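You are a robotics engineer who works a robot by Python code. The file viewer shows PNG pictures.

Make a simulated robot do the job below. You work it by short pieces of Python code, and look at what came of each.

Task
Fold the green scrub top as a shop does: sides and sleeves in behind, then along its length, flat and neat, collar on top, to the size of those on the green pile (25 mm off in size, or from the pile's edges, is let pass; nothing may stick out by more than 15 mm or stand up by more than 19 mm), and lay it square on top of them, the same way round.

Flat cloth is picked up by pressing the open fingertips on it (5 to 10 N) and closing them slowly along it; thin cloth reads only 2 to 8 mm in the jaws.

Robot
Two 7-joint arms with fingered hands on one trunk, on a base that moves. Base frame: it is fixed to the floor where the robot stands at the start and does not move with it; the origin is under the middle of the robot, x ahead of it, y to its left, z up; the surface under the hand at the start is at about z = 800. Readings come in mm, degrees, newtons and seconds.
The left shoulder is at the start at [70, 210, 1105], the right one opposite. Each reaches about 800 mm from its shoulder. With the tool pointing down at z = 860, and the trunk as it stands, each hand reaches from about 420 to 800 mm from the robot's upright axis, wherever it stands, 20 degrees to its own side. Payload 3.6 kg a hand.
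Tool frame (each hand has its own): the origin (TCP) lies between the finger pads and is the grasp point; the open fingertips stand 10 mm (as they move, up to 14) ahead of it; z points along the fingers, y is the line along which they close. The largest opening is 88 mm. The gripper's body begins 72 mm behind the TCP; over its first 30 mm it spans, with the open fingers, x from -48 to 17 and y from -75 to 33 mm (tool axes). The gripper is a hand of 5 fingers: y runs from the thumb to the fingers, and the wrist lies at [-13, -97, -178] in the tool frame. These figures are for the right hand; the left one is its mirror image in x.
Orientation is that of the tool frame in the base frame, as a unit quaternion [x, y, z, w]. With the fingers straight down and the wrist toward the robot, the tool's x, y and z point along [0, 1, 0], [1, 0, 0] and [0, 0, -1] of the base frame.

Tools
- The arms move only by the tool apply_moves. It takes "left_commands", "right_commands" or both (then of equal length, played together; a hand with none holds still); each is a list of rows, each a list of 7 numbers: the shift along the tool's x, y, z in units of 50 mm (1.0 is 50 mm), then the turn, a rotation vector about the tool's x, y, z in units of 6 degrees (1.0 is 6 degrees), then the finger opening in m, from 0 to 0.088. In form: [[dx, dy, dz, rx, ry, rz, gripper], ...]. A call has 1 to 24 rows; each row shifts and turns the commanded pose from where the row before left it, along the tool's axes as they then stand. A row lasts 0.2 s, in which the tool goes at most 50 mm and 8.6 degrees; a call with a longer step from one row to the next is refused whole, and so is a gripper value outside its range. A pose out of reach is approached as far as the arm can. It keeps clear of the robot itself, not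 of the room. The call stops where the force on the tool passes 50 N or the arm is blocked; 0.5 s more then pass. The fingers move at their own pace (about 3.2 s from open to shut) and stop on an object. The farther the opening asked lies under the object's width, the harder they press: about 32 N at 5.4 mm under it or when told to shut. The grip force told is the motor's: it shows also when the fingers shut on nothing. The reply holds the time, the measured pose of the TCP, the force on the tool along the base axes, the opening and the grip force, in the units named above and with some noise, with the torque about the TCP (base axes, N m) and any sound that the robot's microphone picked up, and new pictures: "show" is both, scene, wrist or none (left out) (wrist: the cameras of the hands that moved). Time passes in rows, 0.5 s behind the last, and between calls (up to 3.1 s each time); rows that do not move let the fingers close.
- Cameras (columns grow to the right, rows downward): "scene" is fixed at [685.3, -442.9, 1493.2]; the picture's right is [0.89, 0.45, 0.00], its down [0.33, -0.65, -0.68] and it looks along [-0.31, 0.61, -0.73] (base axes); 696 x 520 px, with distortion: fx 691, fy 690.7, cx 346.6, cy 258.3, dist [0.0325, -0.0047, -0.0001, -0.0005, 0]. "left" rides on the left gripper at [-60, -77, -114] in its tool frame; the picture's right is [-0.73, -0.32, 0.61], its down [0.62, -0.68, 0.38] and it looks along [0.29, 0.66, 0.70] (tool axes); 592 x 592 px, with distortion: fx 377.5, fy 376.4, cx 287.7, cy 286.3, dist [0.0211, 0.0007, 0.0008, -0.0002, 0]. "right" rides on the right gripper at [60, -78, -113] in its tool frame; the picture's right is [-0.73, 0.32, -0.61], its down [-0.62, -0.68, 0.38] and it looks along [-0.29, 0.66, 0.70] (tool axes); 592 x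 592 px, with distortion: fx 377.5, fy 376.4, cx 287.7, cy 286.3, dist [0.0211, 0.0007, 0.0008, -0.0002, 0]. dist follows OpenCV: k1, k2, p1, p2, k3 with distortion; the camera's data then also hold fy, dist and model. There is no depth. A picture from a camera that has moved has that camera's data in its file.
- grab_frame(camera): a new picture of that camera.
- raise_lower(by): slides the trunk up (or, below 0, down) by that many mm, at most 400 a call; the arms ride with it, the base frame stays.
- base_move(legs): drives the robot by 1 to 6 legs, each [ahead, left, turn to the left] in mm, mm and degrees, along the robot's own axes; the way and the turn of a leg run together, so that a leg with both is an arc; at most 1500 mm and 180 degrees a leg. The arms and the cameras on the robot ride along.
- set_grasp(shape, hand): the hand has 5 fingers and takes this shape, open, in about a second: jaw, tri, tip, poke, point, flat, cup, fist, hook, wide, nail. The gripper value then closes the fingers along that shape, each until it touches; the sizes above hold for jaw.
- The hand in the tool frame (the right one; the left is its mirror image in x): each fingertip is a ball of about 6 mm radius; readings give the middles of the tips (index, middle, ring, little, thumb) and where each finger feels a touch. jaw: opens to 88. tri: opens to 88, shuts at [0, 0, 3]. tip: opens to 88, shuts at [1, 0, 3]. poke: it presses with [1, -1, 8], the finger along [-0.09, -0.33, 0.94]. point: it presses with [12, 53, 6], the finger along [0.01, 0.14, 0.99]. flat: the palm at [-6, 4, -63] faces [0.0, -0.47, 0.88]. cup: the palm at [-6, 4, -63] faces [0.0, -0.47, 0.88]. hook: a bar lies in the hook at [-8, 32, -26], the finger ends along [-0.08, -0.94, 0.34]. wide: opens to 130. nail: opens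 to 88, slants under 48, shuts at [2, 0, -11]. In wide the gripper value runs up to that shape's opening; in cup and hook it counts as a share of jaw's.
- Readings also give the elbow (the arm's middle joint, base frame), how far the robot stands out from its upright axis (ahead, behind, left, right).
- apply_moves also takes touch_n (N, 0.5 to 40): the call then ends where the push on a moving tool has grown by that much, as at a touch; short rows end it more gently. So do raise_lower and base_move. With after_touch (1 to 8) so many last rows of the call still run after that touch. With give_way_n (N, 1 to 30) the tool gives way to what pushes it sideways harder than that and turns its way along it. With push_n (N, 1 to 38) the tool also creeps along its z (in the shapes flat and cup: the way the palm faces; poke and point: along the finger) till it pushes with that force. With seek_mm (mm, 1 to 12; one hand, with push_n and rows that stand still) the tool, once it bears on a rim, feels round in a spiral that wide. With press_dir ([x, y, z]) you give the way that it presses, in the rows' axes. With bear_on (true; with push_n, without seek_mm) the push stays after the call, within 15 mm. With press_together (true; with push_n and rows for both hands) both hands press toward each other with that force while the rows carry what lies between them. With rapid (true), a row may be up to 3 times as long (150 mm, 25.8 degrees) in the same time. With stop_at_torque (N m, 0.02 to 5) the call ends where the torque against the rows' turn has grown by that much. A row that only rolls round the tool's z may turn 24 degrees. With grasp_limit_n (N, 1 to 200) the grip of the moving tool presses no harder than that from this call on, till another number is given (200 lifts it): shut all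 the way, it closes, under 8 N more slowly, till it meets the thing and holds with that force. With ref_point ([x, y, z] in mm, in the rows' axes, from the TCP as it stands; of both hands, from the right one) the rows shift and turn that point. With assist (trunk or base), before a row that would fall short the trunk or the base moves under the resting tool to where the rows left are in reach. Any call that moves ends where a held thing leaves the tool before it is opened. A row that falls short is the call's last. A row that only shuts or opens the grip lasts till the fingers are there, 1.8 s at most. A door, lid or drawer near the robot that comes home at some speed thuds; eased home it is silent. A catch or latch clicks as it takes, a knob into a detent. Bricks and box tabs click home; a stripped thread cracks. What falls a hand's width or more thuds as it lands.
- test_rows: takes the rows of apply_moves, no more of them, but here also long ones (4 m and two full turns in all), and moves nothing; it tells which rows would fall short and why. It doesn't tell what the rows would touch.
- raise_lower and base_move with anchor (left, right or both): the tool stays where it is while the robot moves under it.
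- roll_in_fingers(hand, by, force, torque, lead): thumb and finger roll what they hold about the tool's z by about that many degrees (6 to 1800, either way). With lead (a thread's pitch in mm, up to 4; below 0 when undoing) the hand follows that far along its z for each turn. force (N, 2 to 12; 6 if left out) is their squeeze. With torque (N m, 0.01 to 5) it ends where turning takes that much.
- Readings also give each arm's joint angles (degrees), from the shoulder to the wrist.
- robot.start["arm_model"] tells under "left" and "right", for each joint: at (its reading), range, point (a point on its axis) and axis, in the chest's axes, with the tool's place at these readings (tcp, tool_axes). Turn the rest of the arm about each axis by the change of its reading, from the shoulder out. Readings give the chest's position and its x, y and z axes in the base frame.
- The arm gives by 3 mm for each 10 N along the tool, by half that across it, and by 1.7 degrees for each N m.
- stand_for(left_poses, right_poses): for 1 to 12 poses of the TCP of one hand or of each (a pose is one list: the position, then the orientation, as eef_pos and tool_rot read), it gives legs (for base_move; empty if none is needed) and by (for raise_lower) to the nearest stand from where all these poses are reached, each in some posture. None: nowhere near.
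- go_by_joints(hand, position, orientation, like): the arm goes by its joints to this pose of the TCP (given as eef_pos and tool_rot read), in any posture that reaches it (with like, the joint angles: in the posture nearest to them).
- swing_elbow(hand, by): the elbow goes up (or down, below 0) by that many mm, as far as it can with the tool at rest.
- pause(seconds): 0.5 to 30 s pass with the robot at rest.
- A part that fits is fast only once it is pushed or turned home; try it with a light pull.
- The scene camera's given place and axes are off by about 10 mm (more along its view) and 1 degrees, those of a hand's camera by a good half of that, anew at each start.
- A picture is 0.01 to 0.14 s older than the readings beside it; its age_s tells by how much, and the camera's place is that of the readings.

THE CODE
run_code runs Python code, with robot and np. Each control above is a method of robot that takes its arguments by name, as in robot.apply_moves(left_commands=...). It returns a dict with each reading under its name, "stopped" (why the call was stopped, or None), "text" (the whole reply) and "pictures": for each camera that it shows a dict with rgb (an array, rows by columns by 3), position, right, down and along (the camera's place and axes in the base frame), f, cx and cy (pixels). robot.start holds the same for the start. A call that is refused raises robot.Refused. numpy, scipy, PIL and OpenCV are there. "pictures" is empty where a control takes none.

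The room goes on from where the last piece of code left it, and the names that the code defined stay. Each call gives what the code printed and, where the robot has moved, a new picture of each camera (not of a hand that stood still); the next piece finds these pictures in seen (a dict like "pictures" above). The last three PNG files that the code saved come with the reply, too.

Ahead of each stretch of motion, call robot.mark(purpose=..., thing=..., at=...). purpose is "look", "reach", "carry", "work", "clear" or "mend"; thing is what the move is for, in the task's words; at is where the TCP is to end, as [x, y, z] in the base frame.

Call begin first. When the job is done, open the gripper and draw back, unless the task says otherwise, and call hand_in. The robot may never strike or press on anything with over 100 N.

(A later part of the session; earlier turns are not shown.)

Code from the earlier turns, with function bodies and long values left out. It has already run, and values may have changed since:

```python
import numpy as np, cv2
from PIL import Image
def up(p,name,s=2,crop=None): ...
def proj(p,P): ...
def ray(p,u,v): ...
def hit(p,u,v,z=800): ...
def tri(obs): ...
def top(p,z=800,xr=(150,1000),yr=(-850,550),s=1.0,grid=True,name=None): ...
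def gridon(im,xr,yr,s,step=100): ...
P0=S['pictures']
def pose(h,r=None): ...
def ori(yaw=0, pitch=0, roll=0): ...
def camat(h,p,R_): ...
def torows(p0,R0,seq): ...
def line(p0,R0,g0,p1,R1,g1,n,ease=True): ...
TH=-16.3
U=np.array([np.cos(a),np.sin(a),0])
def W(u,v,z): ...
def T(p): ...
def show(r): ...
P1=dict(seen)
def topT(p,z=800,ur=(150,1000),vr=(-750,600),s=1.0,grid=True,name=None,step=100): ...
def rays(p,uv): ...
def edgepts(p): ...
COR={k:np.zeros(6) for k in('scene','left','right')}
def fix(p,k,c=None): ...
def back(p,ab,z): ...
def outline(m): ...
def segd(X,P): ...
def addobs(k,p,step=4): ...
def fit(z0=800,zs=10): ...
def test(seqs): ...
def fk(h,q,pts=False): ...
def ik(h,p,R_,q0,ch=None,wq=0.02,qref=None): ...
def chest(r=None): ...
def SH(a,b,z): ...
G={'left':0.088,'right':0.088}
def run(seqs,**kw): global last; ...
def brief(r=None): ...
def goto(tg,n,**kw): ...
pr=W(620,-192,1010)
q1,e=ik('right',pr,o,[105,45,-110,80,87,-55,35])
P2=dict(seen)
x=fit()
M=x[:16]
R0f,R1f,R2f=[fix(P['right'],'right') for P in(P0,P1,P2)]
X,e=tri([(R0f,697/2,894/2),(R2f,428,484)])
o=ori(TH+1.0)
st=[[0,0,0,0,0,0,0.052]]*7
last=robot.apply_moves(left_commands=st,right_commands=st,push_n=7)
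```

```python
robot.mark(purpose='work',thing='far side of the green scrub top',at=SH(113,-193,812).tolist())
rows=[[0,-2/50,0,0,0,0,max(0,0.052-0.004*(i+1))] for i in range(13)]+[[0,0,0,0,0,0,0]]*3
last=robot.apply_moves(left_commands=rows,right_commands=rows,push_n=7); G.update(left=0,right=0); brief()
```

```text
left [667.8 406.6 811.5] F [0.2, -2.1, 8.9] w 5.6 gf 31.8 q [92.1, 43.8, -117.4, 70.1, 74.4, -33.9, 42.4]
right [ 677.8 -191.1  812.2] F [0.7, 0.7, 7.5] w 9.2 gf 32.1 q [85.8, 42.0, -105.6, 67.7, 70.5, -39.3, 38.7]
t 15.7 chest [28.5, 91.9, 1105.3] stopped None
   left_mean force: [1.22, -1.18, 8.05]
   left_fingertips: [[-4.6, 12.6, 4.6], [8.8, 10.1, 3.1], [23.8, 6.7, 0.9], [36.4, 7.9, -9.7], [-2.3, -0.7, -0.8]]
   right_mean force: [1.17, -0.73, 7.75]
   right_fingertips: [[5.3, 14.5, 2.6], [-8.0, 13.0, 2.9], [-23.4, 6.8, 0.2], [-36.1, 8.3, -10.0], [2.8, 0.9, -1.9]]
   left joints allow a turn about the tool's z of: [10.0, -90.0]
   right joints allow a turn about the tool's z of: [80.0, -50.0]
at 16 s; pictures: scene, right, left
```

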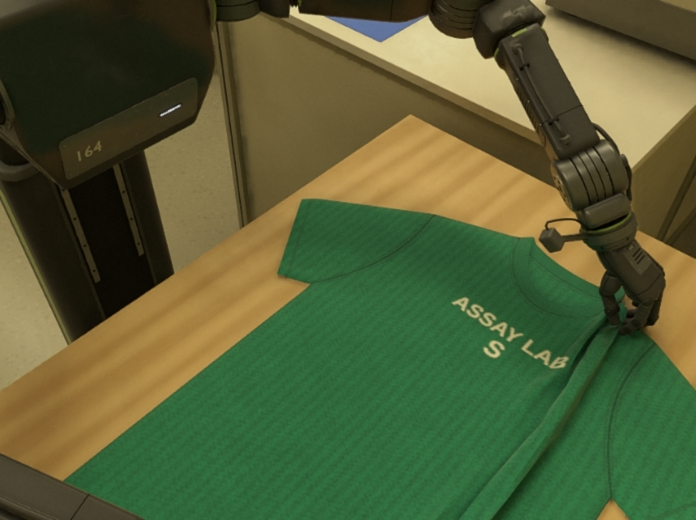

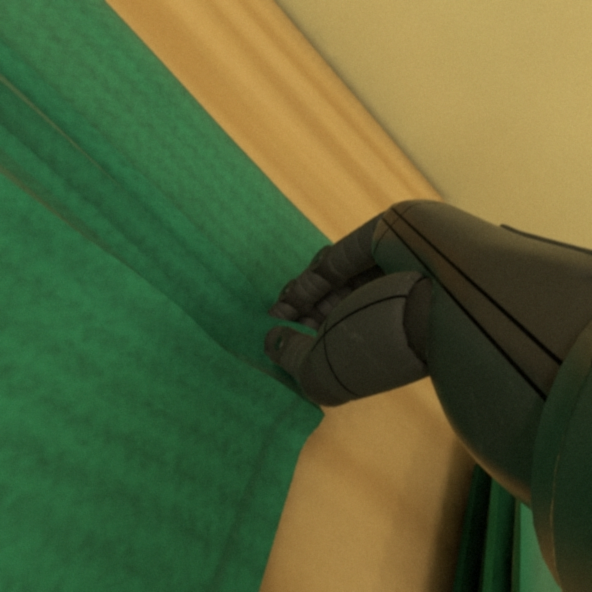

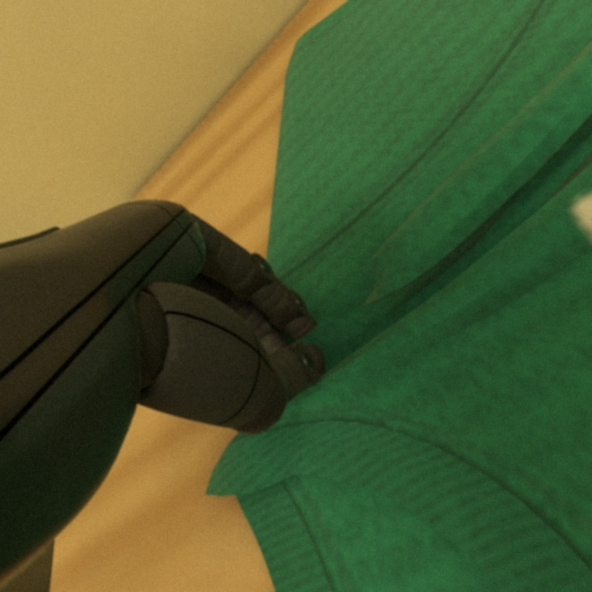

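```python
P3=dict(seen)
def enh(im,g=0.6): return (255*(im/255.)**g).astype(np.uint8)
def crop(p,box,s,g=0.7):
    im=enh(p['rgb'][box[1]:box[3],box[0]:box[2]],g); return np.array(Image.fromarray(im).resize((im.shape[1]*s,im.shape[0]*s),Image.BICUBIC))
Image.fromarray(np.hstack([crop(P3['left'],(200,240,420,500),3),crop(P3['right'],(160,220,380,480),3)])).save('a.png')
Image.fromarray(crop(P3['scene'],(420,220,696,520),4)).save('b.png')
topT(fix(P3['scene'],'scene'),803,(150,1000),(-350,600),name='c.png')
```

```text
at 16 s; pictures: a.png, b.png, c.png
```

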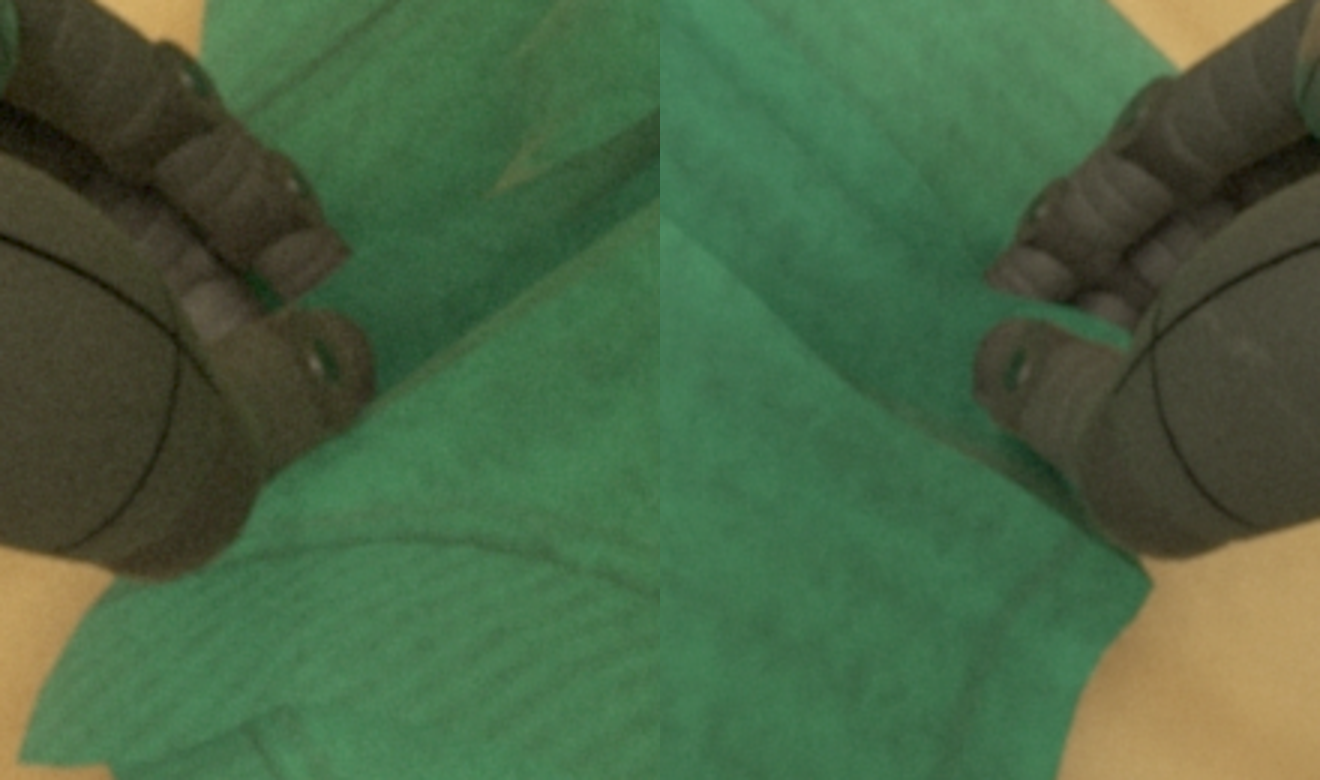

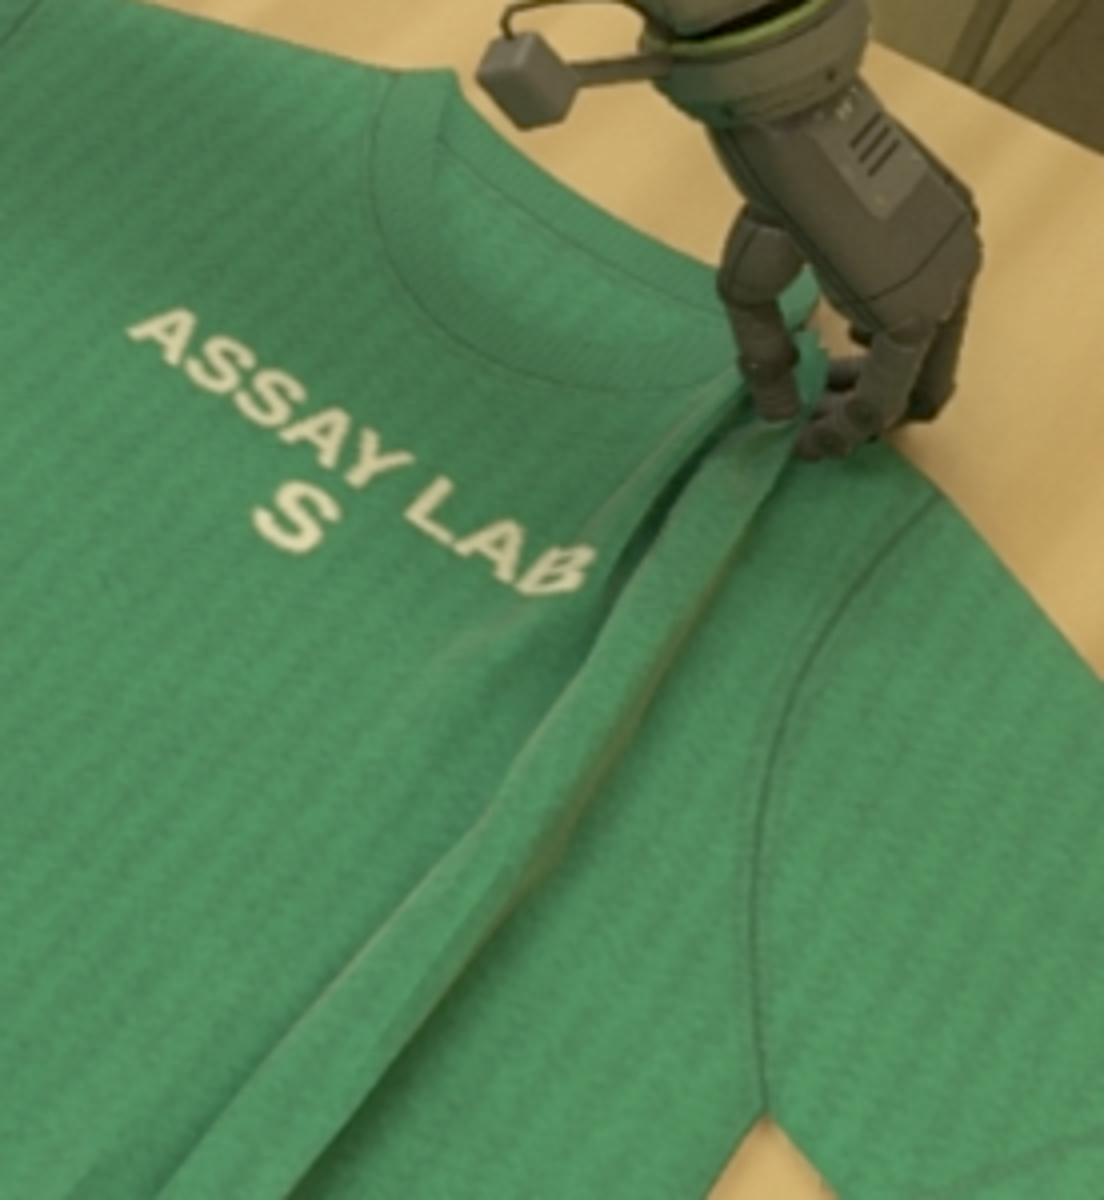

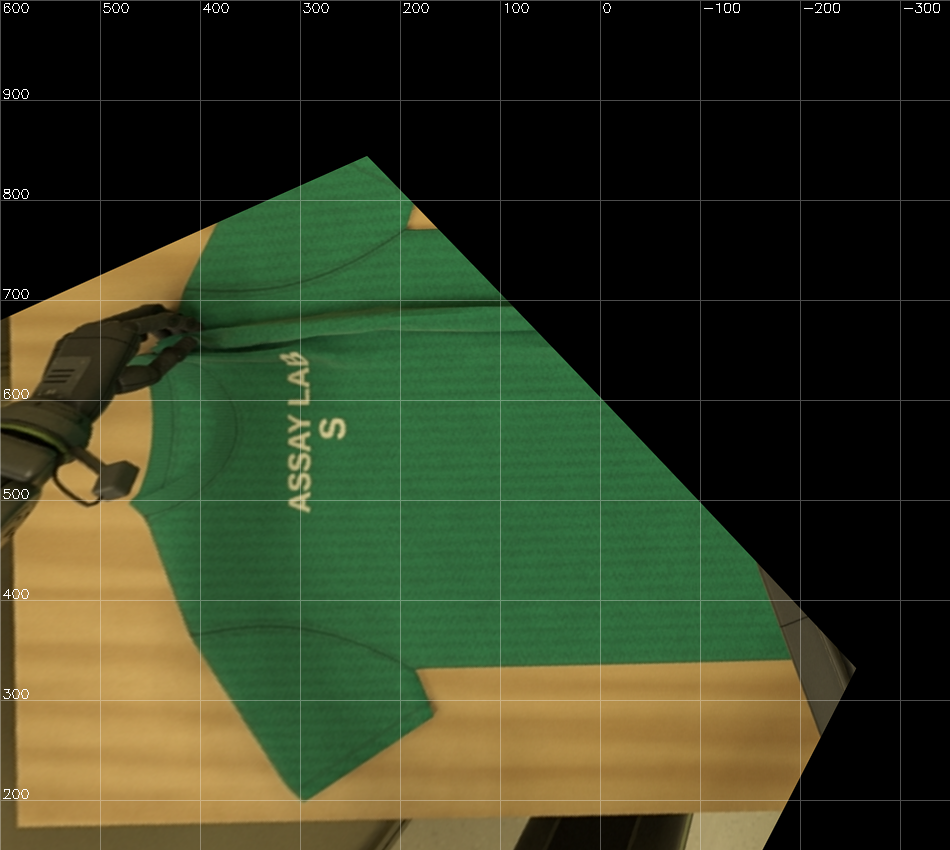

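```python
def path(h,wps,ns,Q=None,g=None):
    p,R_=pose(h); gg=G[h]; out=[]
    for i,(w,n) in enumerate(zip(wps,ns)):
        Q1=R_ if Q is None else (Q[i] if isinstance(Q,list) else Q); g1=gg if g is None else (g[i] if isinstance(g,list) else g)
        out+=line(p,R_,gg,w,Q1,g1,n,ease=False); p,R_,gg=np.array(w),Q1,g1
    return out
VL,VR=408.,-193.
def both(uzs,ns,Q=None,g=None,du=5.2,**kw):
    return run({'left':path('left',[W(u-du,VL,z) for u,z in uzs],ns,Q,g),'right':path('right',[W(u+du,VR,z) for u,z in uzs],ns,Q,g)},**kw)
robot.mark(purpose='work',thing='far side of the green scrub top',at=W(620,VR,915).tolist())
both([(672,822),(665,855),(615,915)],[2,3,5],Q=o); brief()
```

```text
left [609.8 408.6 910.4] F [0.0, -0.8, -0.4] w 3.6 gf 32.0 q [107.3, 56.7, -116.7, 92.8, 72.4, -49.0, 46.5]
right [ 620.6 -191.9  911.4] F [0.1, 0.6, -0.2] w 7.6 gf 31.9 q [98.8, 55.0, -104.9, 90.9, 70.2, -52.9, 44.0]
t 18.2 chest [30.1, 91.9, 1104.2] stopped None
   left_fingertips: [[-4.6, 12.6, 4.6], [8.6, 10.1, 3.5], [23.0, 4.4, 1.3], [35.3, 4.9, -10.0], [-3.1, 0.4, 0.4]]
   right_fingertips: [[6.1, 13.6, 5.2], [-6.9, 12.8, 3.7], [-22.7, 5.5, 0.1], [-36.0, 7.5, -9.9], [2.7, 1.8, -2.1]]
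   left joints allow a turn about the tool's z of: [80.0, -90.0]
   right joints allow a turn about the tool's z of: [90.0, -80.0]
at 19 s; pictures: scene, right, left
```

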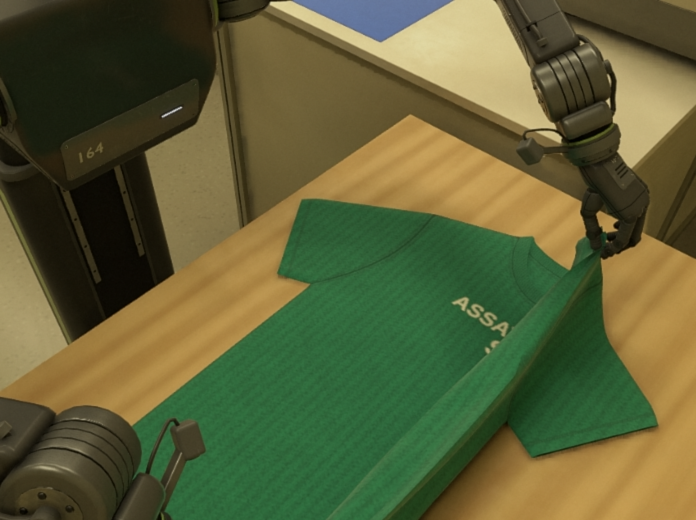

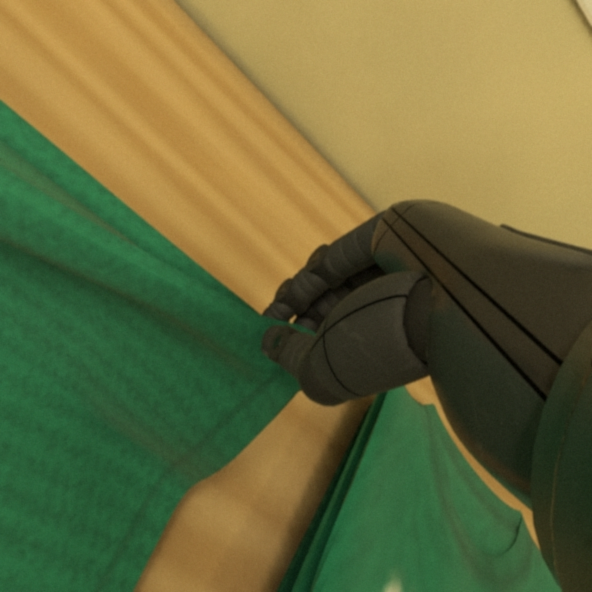

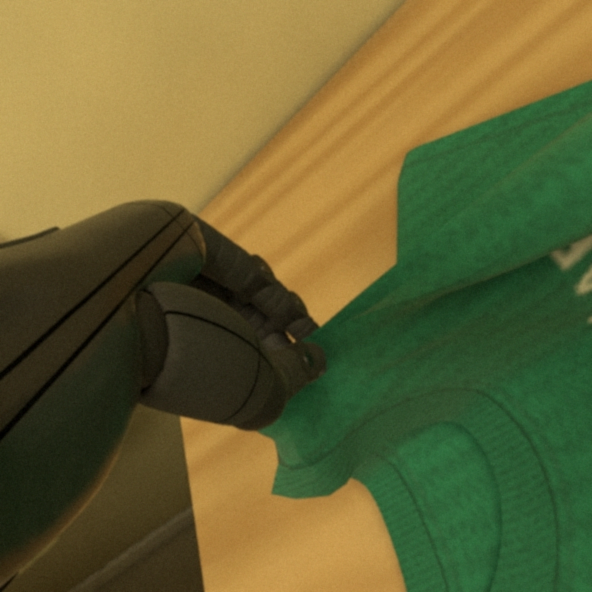

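```python
VL,VR=412.,-196.
robot.mark(purpose='work',thing='far side of the green scrub top',at=W(465,VR,1075).tolist())
both([(460,1075)],[12],Q=o); brief()
```

```text
left [ 455.6  411.3 1075.6] F [-0.4, -0.4, -1.0] w 3.6 gf 32.2 q [131.1, 77.7, -104.9, 121.5, 84.6, -80.7, 44.7]
right [ 465.8 -196.2 1074.5] F [0.2, 1.4, -0.6] w 7.2 gf 31.7 q [126.1, 74.2, -100.7, 120.8, 84.4, -79.8, 46.4]
t 22.3 chest [29.4, 92.1, 1104.4] stopped None
   left_fingertips: [[-4.6, 12.6, 4.6], [8.6, 10.1, 3.5], [22.9, 3.7, -0.3], [35.3, 4.9, -10.0], [-2.1, 0.3, -0.6]]
   right_fingertips: [[6.0, 14.3, 4.0], [-8.9, 11.6, 3.4], [-22.7, 5.5, 0.1], [-36.0, 7.5, -9.9], [2.7, 1.8, -2.1]]
   left joints allow a turn about the tool's z of: [90.0, -40.0]
   right joints allow a turn about the tool's z of: [50.0, -90.0]
at 23 s; pictures: scene, right, left
```

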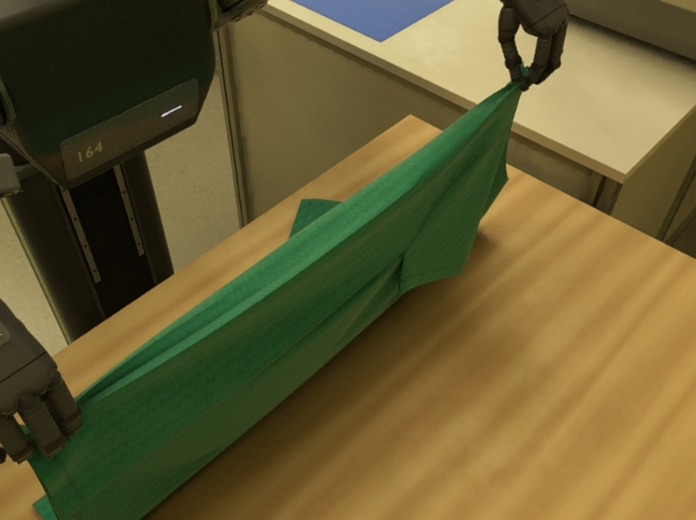

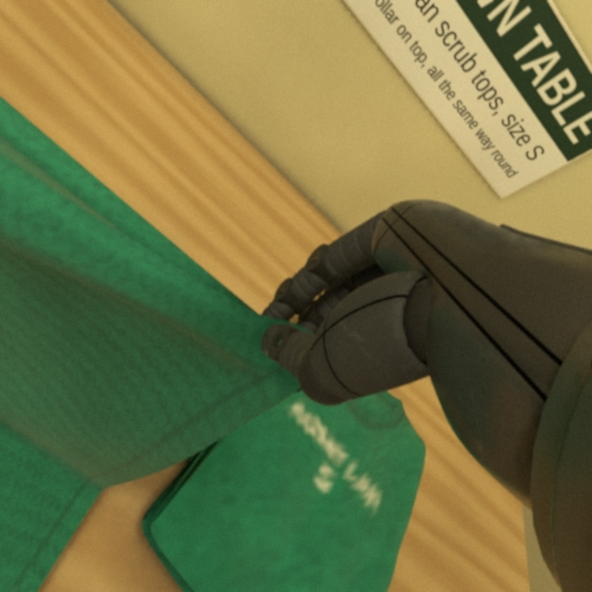

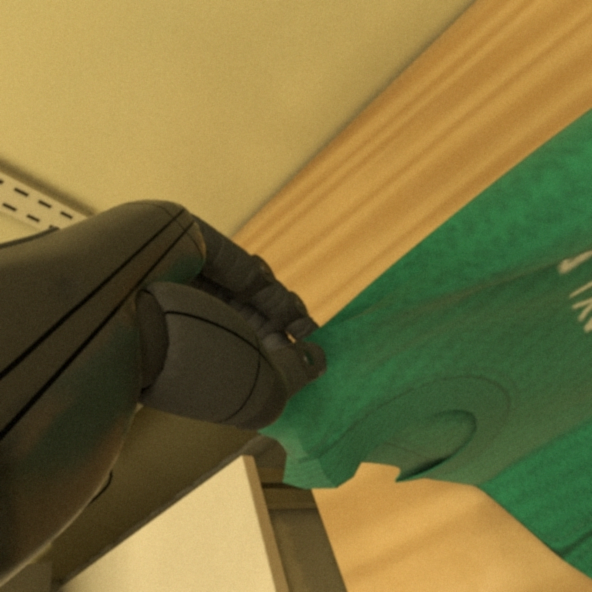

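```python
P4=dict(seen)
Image.fromarray(crop(P4['scene'],(0,40,600,520),2)).save('a.png')
def hitu(p,px,py,u):
    d=ray(p,px,py); return T(p['position']+d*(u-p['position']@U)/(d@U))
s4=fix(P4['scene'],'scene')
for px in((462,275),(402,291),(402,255),(508,177),(300,355),(45,490),(400,160),(300,230),(200,315),(300,265)):
    print(px,hitu(s4,*px,465),hitu(s4,*px,485))
```

```text
(462, 275) [465.  347.  794.6] [485.  311.  838.5]
(402, 291) [465.  210.6 874.1] [485.  183.  913.1]
(402, 255) [465.  203.6 941.8] [485.  176.4 976.5]
(508, 177) [465.  416.6 928. ] [485.  376.2 963.6]
(300, 355) [465.   43.1 912. ] [485.   25.9 948.6]
(45, 490) [ 465.  -215.9 1001.6] [ 485.  -217.1 1032.7]
(400, 160) [ 465.   185.6 1086.8] [ 485.   159.5 1112.6]
(300, 230) [ 465.    52.6 1085.9] [ 485.    34.8 1111.7]
(200, 315) [ 465.   -58.9 1069. ] [ 485.   -69.8 1095.8]
(300, 265) [ 465.    50.2 1043.4] [ 485.    32.6 1071.9]
at 23 s; pictures: a.png
```

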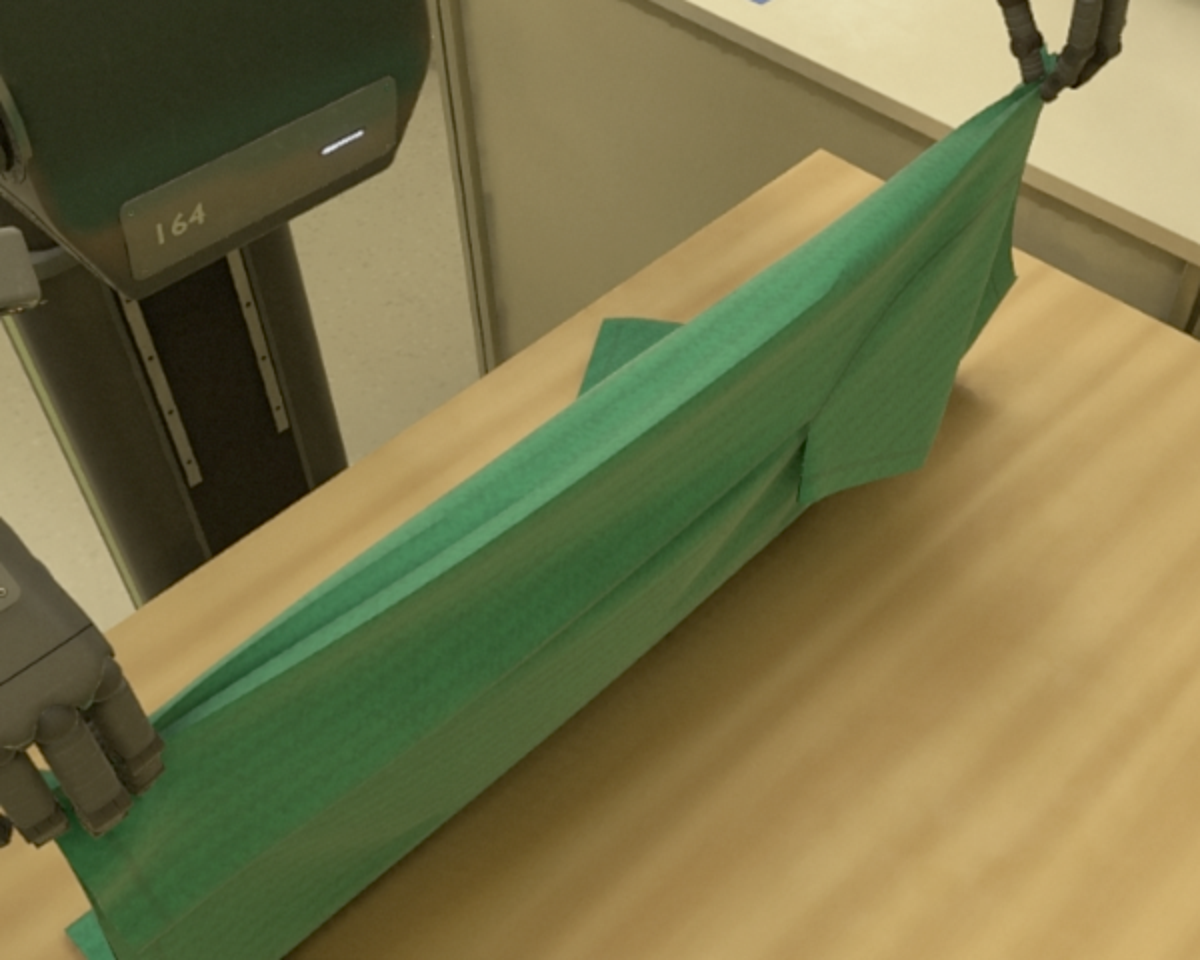

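```python
robot.mark(purpose='work',thing='far side and sleeve of the green scrub top',at=W(585,VR,925).tolist())
both([(455,1048),(472,1025),(580,925)],[2,2,10],Q=o); brief()
```

```text
left [574.7 412.4 924.9] F [-0.9, -0.8, -0.1] w 3.6 gf 32.6 q [111.8, 62.9, -118.0, 102.1, 70.4, -52.4, 48.9]
right [ 585.4 -196.2  925.3] F [0.5, 1.1, 0.4] w 6.8 gf 32.5 q [106.2, 60.3, -111.3, 100.7, 69.4, -53.9, 48.2]
t 26.9 chest [30.3, 91.8, 1105.0] stopped None
   left_fingertips: [[-4.6, 12.6, 4.6], [8.6, 10.1, 3.5], [22.9, 3.7, -0.3], [35.3, 4.9, -10.0], [-2.1, 0.3, -0.6]]
   right_fingertips: [[7.5, 14.0, 4.4], [-8.9, 11.6, 3.4], [-22.7, 5.5, 0.1], [-36.0, 7.5, -9.9], [2.7, 1.8, -2.1]]
   left joints allow a turn about the tool's z of: [90.0, -80.0]
   right joints allow a turn about the tool's z of: [90.0, -90.0]
at 27 s; pictures: scene, right, left
```

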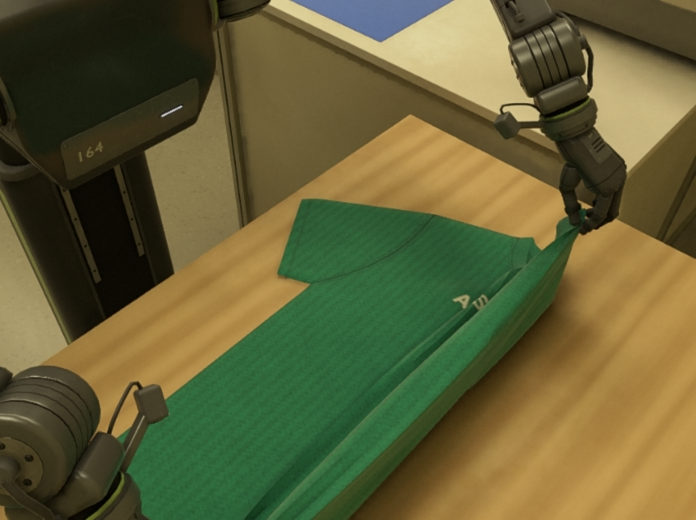

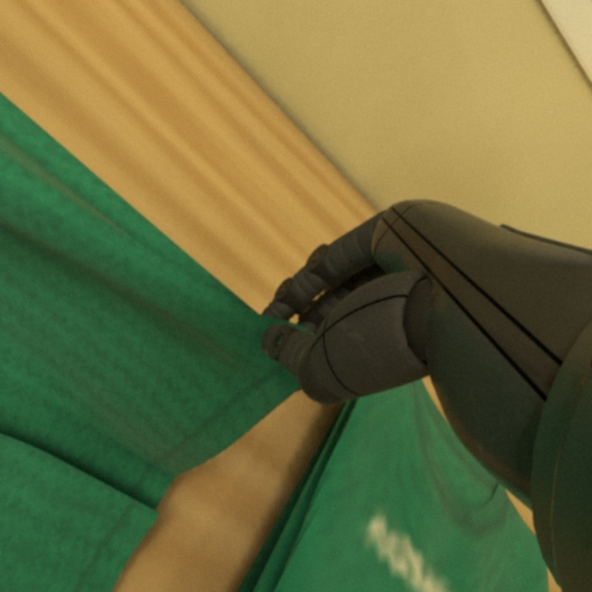

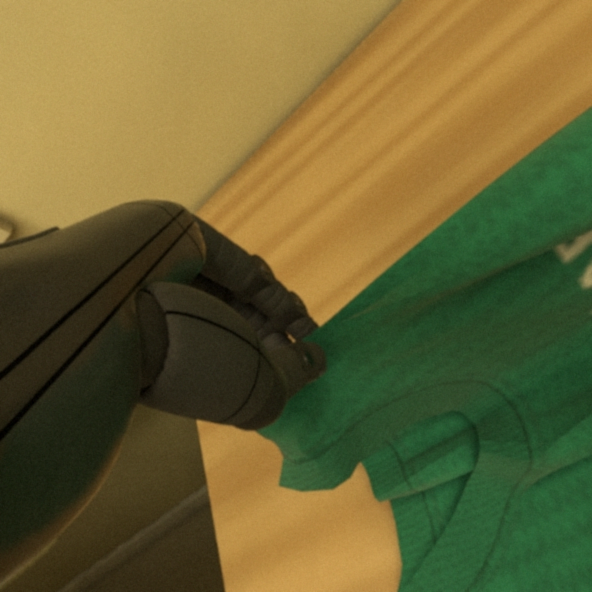

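```python
robot.mark(purpose='work',thing='far side and sleeve of the green scrub top',at=W(721,VR,820).tolist())
both([(640,880),(695,838),(716,820)],[6,6,3],Q=o); brief()
P5=last
```

```text
left [712.1 412.  821.2] F [-0.9, -0.5, 0.0] w 3.6 gf 32.0 q [88.5, 36.0, -112.0, 52.5, 87.3, -35.9, 25.8]
right [ 722.2 -196.5  820.7] F [-0.7, 0.6, 0.9] w 6.8 gf 32.0 q [85.0, 32.6, -104.3, 48.2, 84.7, -39.0, 21.9]
t 31.5 chest [31.2, 91.6, 1105.2] stopped None
   left_fingertips: [[-4.6, 12.6, 4.6], [8.6, 10.1, 3.5], [22.9, 3.7, -0.3], [35.3, 4.9, -10.0], [-2.1, 0.3, -0.6]]
   right_fingertips: [[7.5, 14.0, 4.4], [-8.9, 11.6, 3.4], [-22.7, 5.5, 0.1], [-36.0, 7.5, -9.9], [2.7, 1.8, -2.1]]
   left joints allow a turn about the tool's z of: [30.0, -60.0]
   right joints allow a turn about the tool's z of: [60.0, -20.0]
at 31 s; pictures: scene, right, left
```

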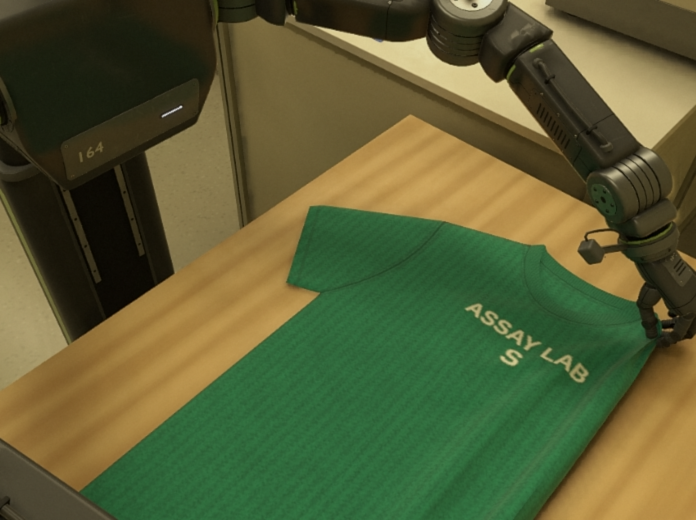

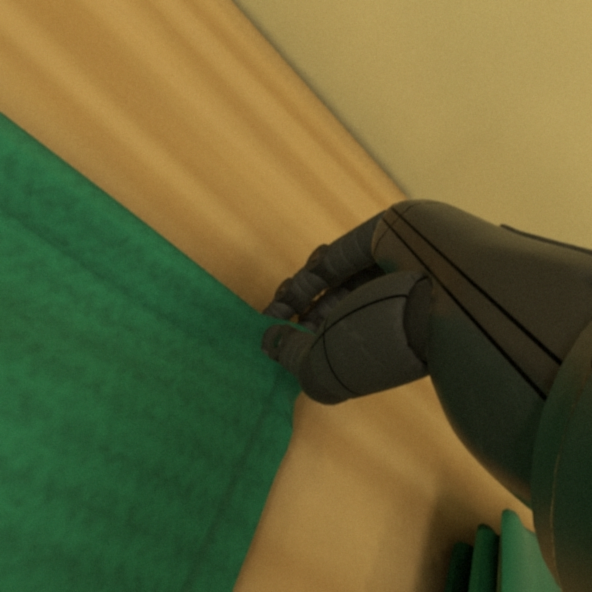

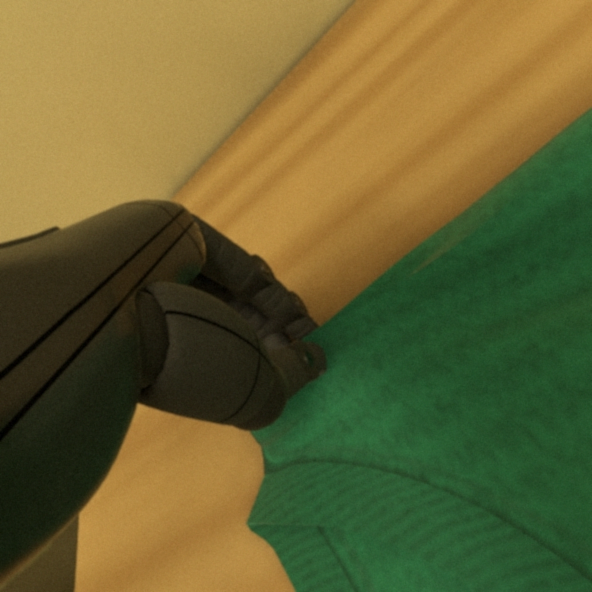

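```python
P5=dict(seen)
topT(fix(P5['scene'],'scene'),805,(150,900),(-300,600),1.4,name='c.png',step=50)
Image.fromarray(np.vstack([topT(fix(P5[k],k),812,(550,850),(-300,600),1.4,step=50) for k in('left','right')])).save('d.png')
```

```text
at 31 s; pictures: c.png, d.png
```

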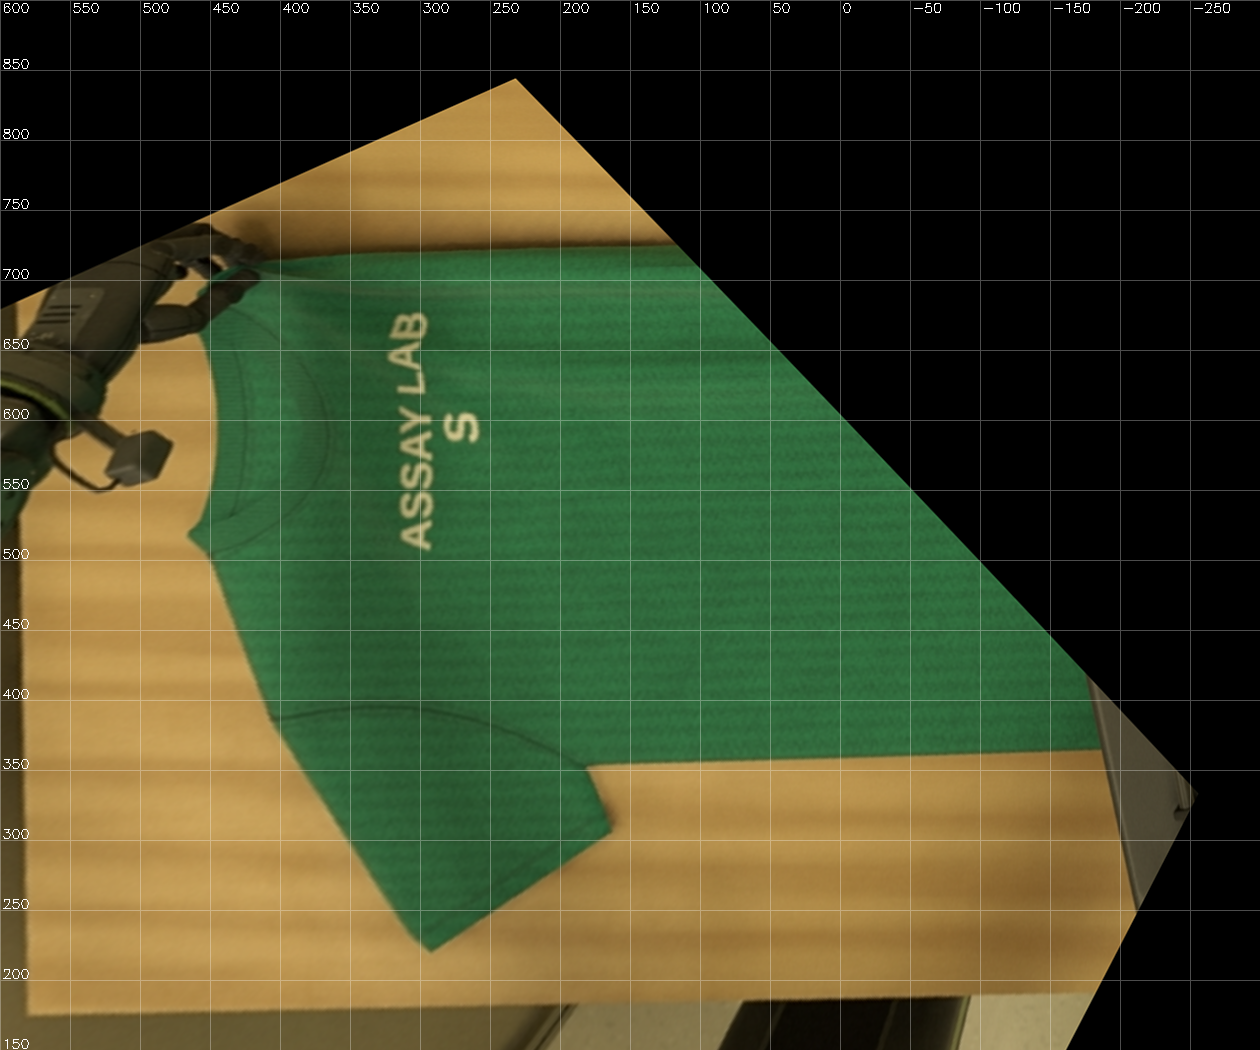

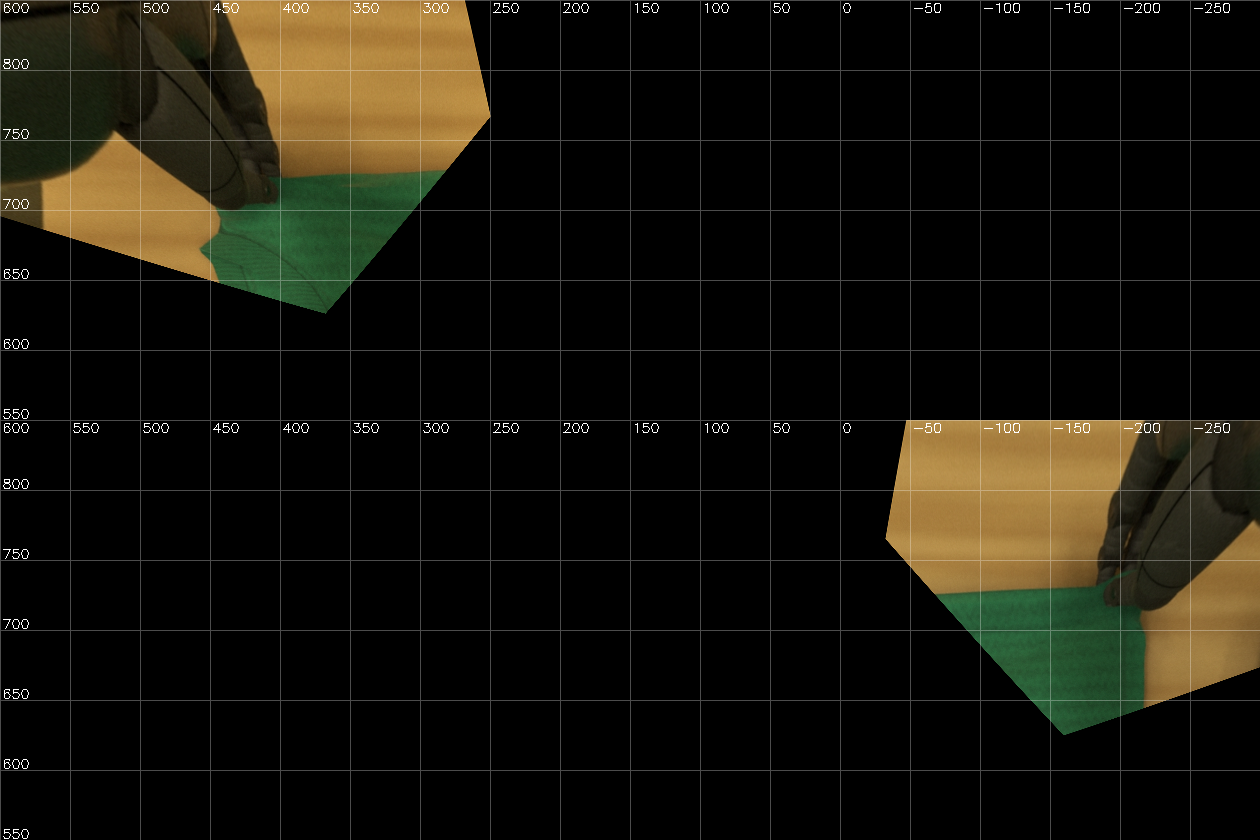

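```python
robot.mark(purpose='clear',thing='far side of the green scrub top',at=W(735,VR,870).tolist())
both([(717,820),(730,821),(738,835),(735,872)],[1,6,3,3],Q=o,g=[0.006,0.036,0.044,0.052]); brief()
M[0]=595+180*np.sin(np.radians(1.7)); M[1]=1.7; o=ori(TH+1.7)
robot.mark(purpose='reach',thing='near side of the green scrub top',at=SH(-142,-191,865).tolist())
goto({'left':(SH(-142,406,865),o,0.052),'right':(SH(-142,-191,865),o,0.052)},9); brief()
P6=None
```

```text
left [729.8 411.7 872.2] F [-0.2, 0.0, -0.5] w 54.4 gf 0.0 q [92.3, 33.5, -109.7, 46.9, 93.1, -41.6, 18.2]
right [ 740.2 -195.7  871.6] F [0.0, 0.1, 0.1] w 53.2 gf 0.1 q [89.5, 29.4, -103.6, 41.8, 90.6, -44.1, 15.4]
t 35.3 chest [31.5, 91.5, 1104.6] stopped None
   left_fingertips: [[-5.3, 31.8, 2.6], [9.3, 31.7, 3.7], [23.0, 32.7, 1.0], [35.3, 33.4, -9.9], [0.2, -33.6, 2.6]]
   right_fingertips: [[4.6, 32.5, 3.7], [-9.1, 32.0, 2.5], [-22.2, 32.5, 0.0], [-35.0, 29.9, -9.5], [0.4, -32.4, 3.6]]
   left joints allow a turn about the tool's z of: [20.0, -50.0]
   right joints allow a turn about the tool's z of: [50.0, -20.0]
left [448.3 402.  866.2] F [-0.2, -0.1, -0.5] w 54.4 gf 0.1 q [108.6, 81.1, -122.6, 130.2, 49.3, -57.2, 64.3]
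right [ 466.2 -196.1  864.4] F [0.3, 0.2, 0.0] w 53.2 gf 0.0 q [99.2, 78.0, -113.0, 127.0, 50.1, -55.5, 61.3]
t 38.4 chest [29.2, 92.1, 1104.7] stopped None
   left_fingertips: [[-5.3, 31.8, 2.6], [9.3, 31.7, 3.7], [23.0, 32.7, 1.0], [35.3, 33.4, -9.9], [0.2, -33.6, 2.6]]
   right_fingertips: [[4.6, 32.5, 3.7], [-9.1, 32.0, 2.5], [-22.2, 32.5, 0.0], [-34.3, 29.6, -9.0], [0.4, -32.4, 3.6]]
   left joints allow a turn about the tool's z of: [140.0, -70.0]
   right joints allow a turn about the tool's z of: [90.0, -130.0]
at 38 s; pictures: scene, right, left
```

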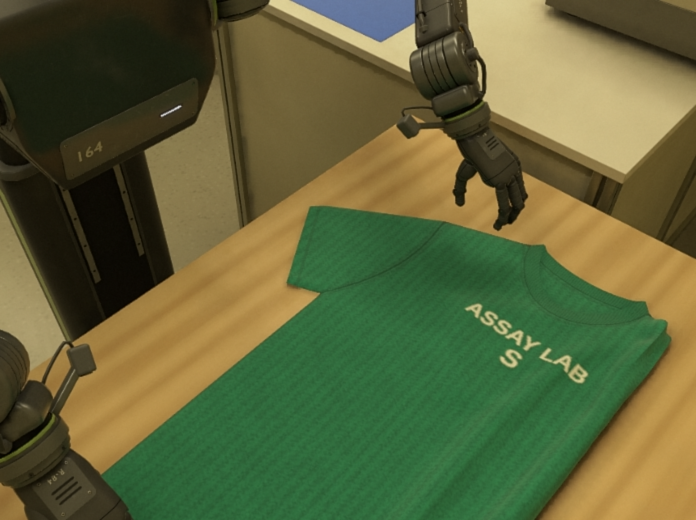

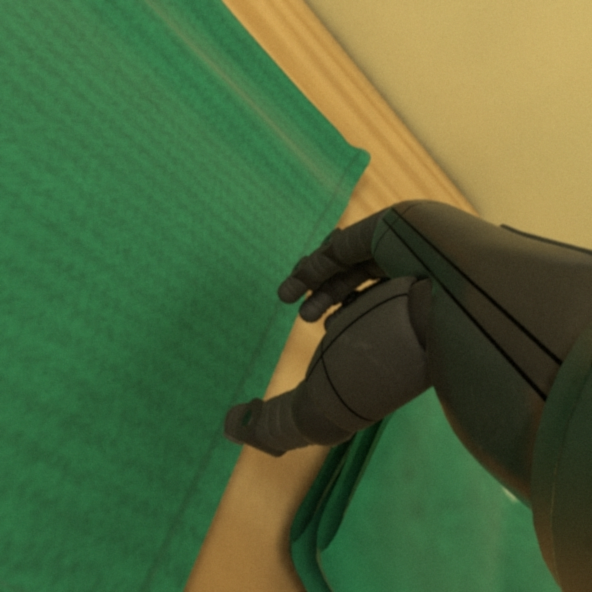

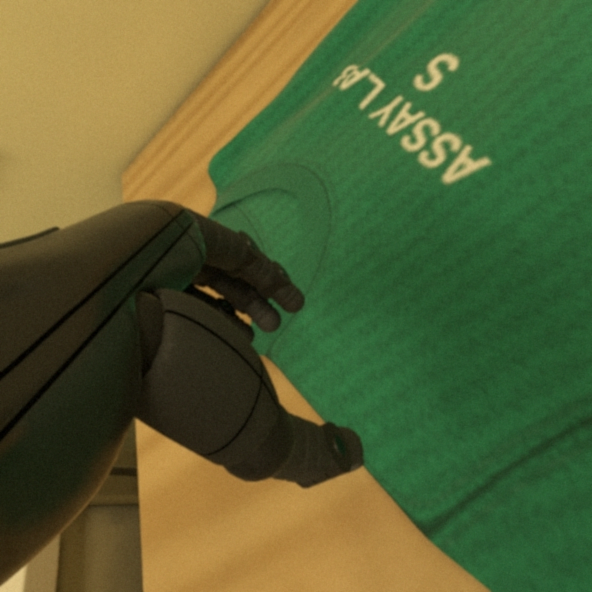

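```python
P6=dict(seen)
topT(fix(P6['scene'],'scene'),805,(150,900),(-300,600),1.4,name='c.png',step=50)
Image.fromarray(np.vstack([topT(fix(P6[k],k),803,(380,850),(-400,600),1.3,step=50) for k in('left','right')])).save('d.png')
Image.fromarray(crop(P6['scene'],(420,220,696,520),4)).save('b.png')
```

```text
at 38 s; pictures: c.png, d.png, b.png
```

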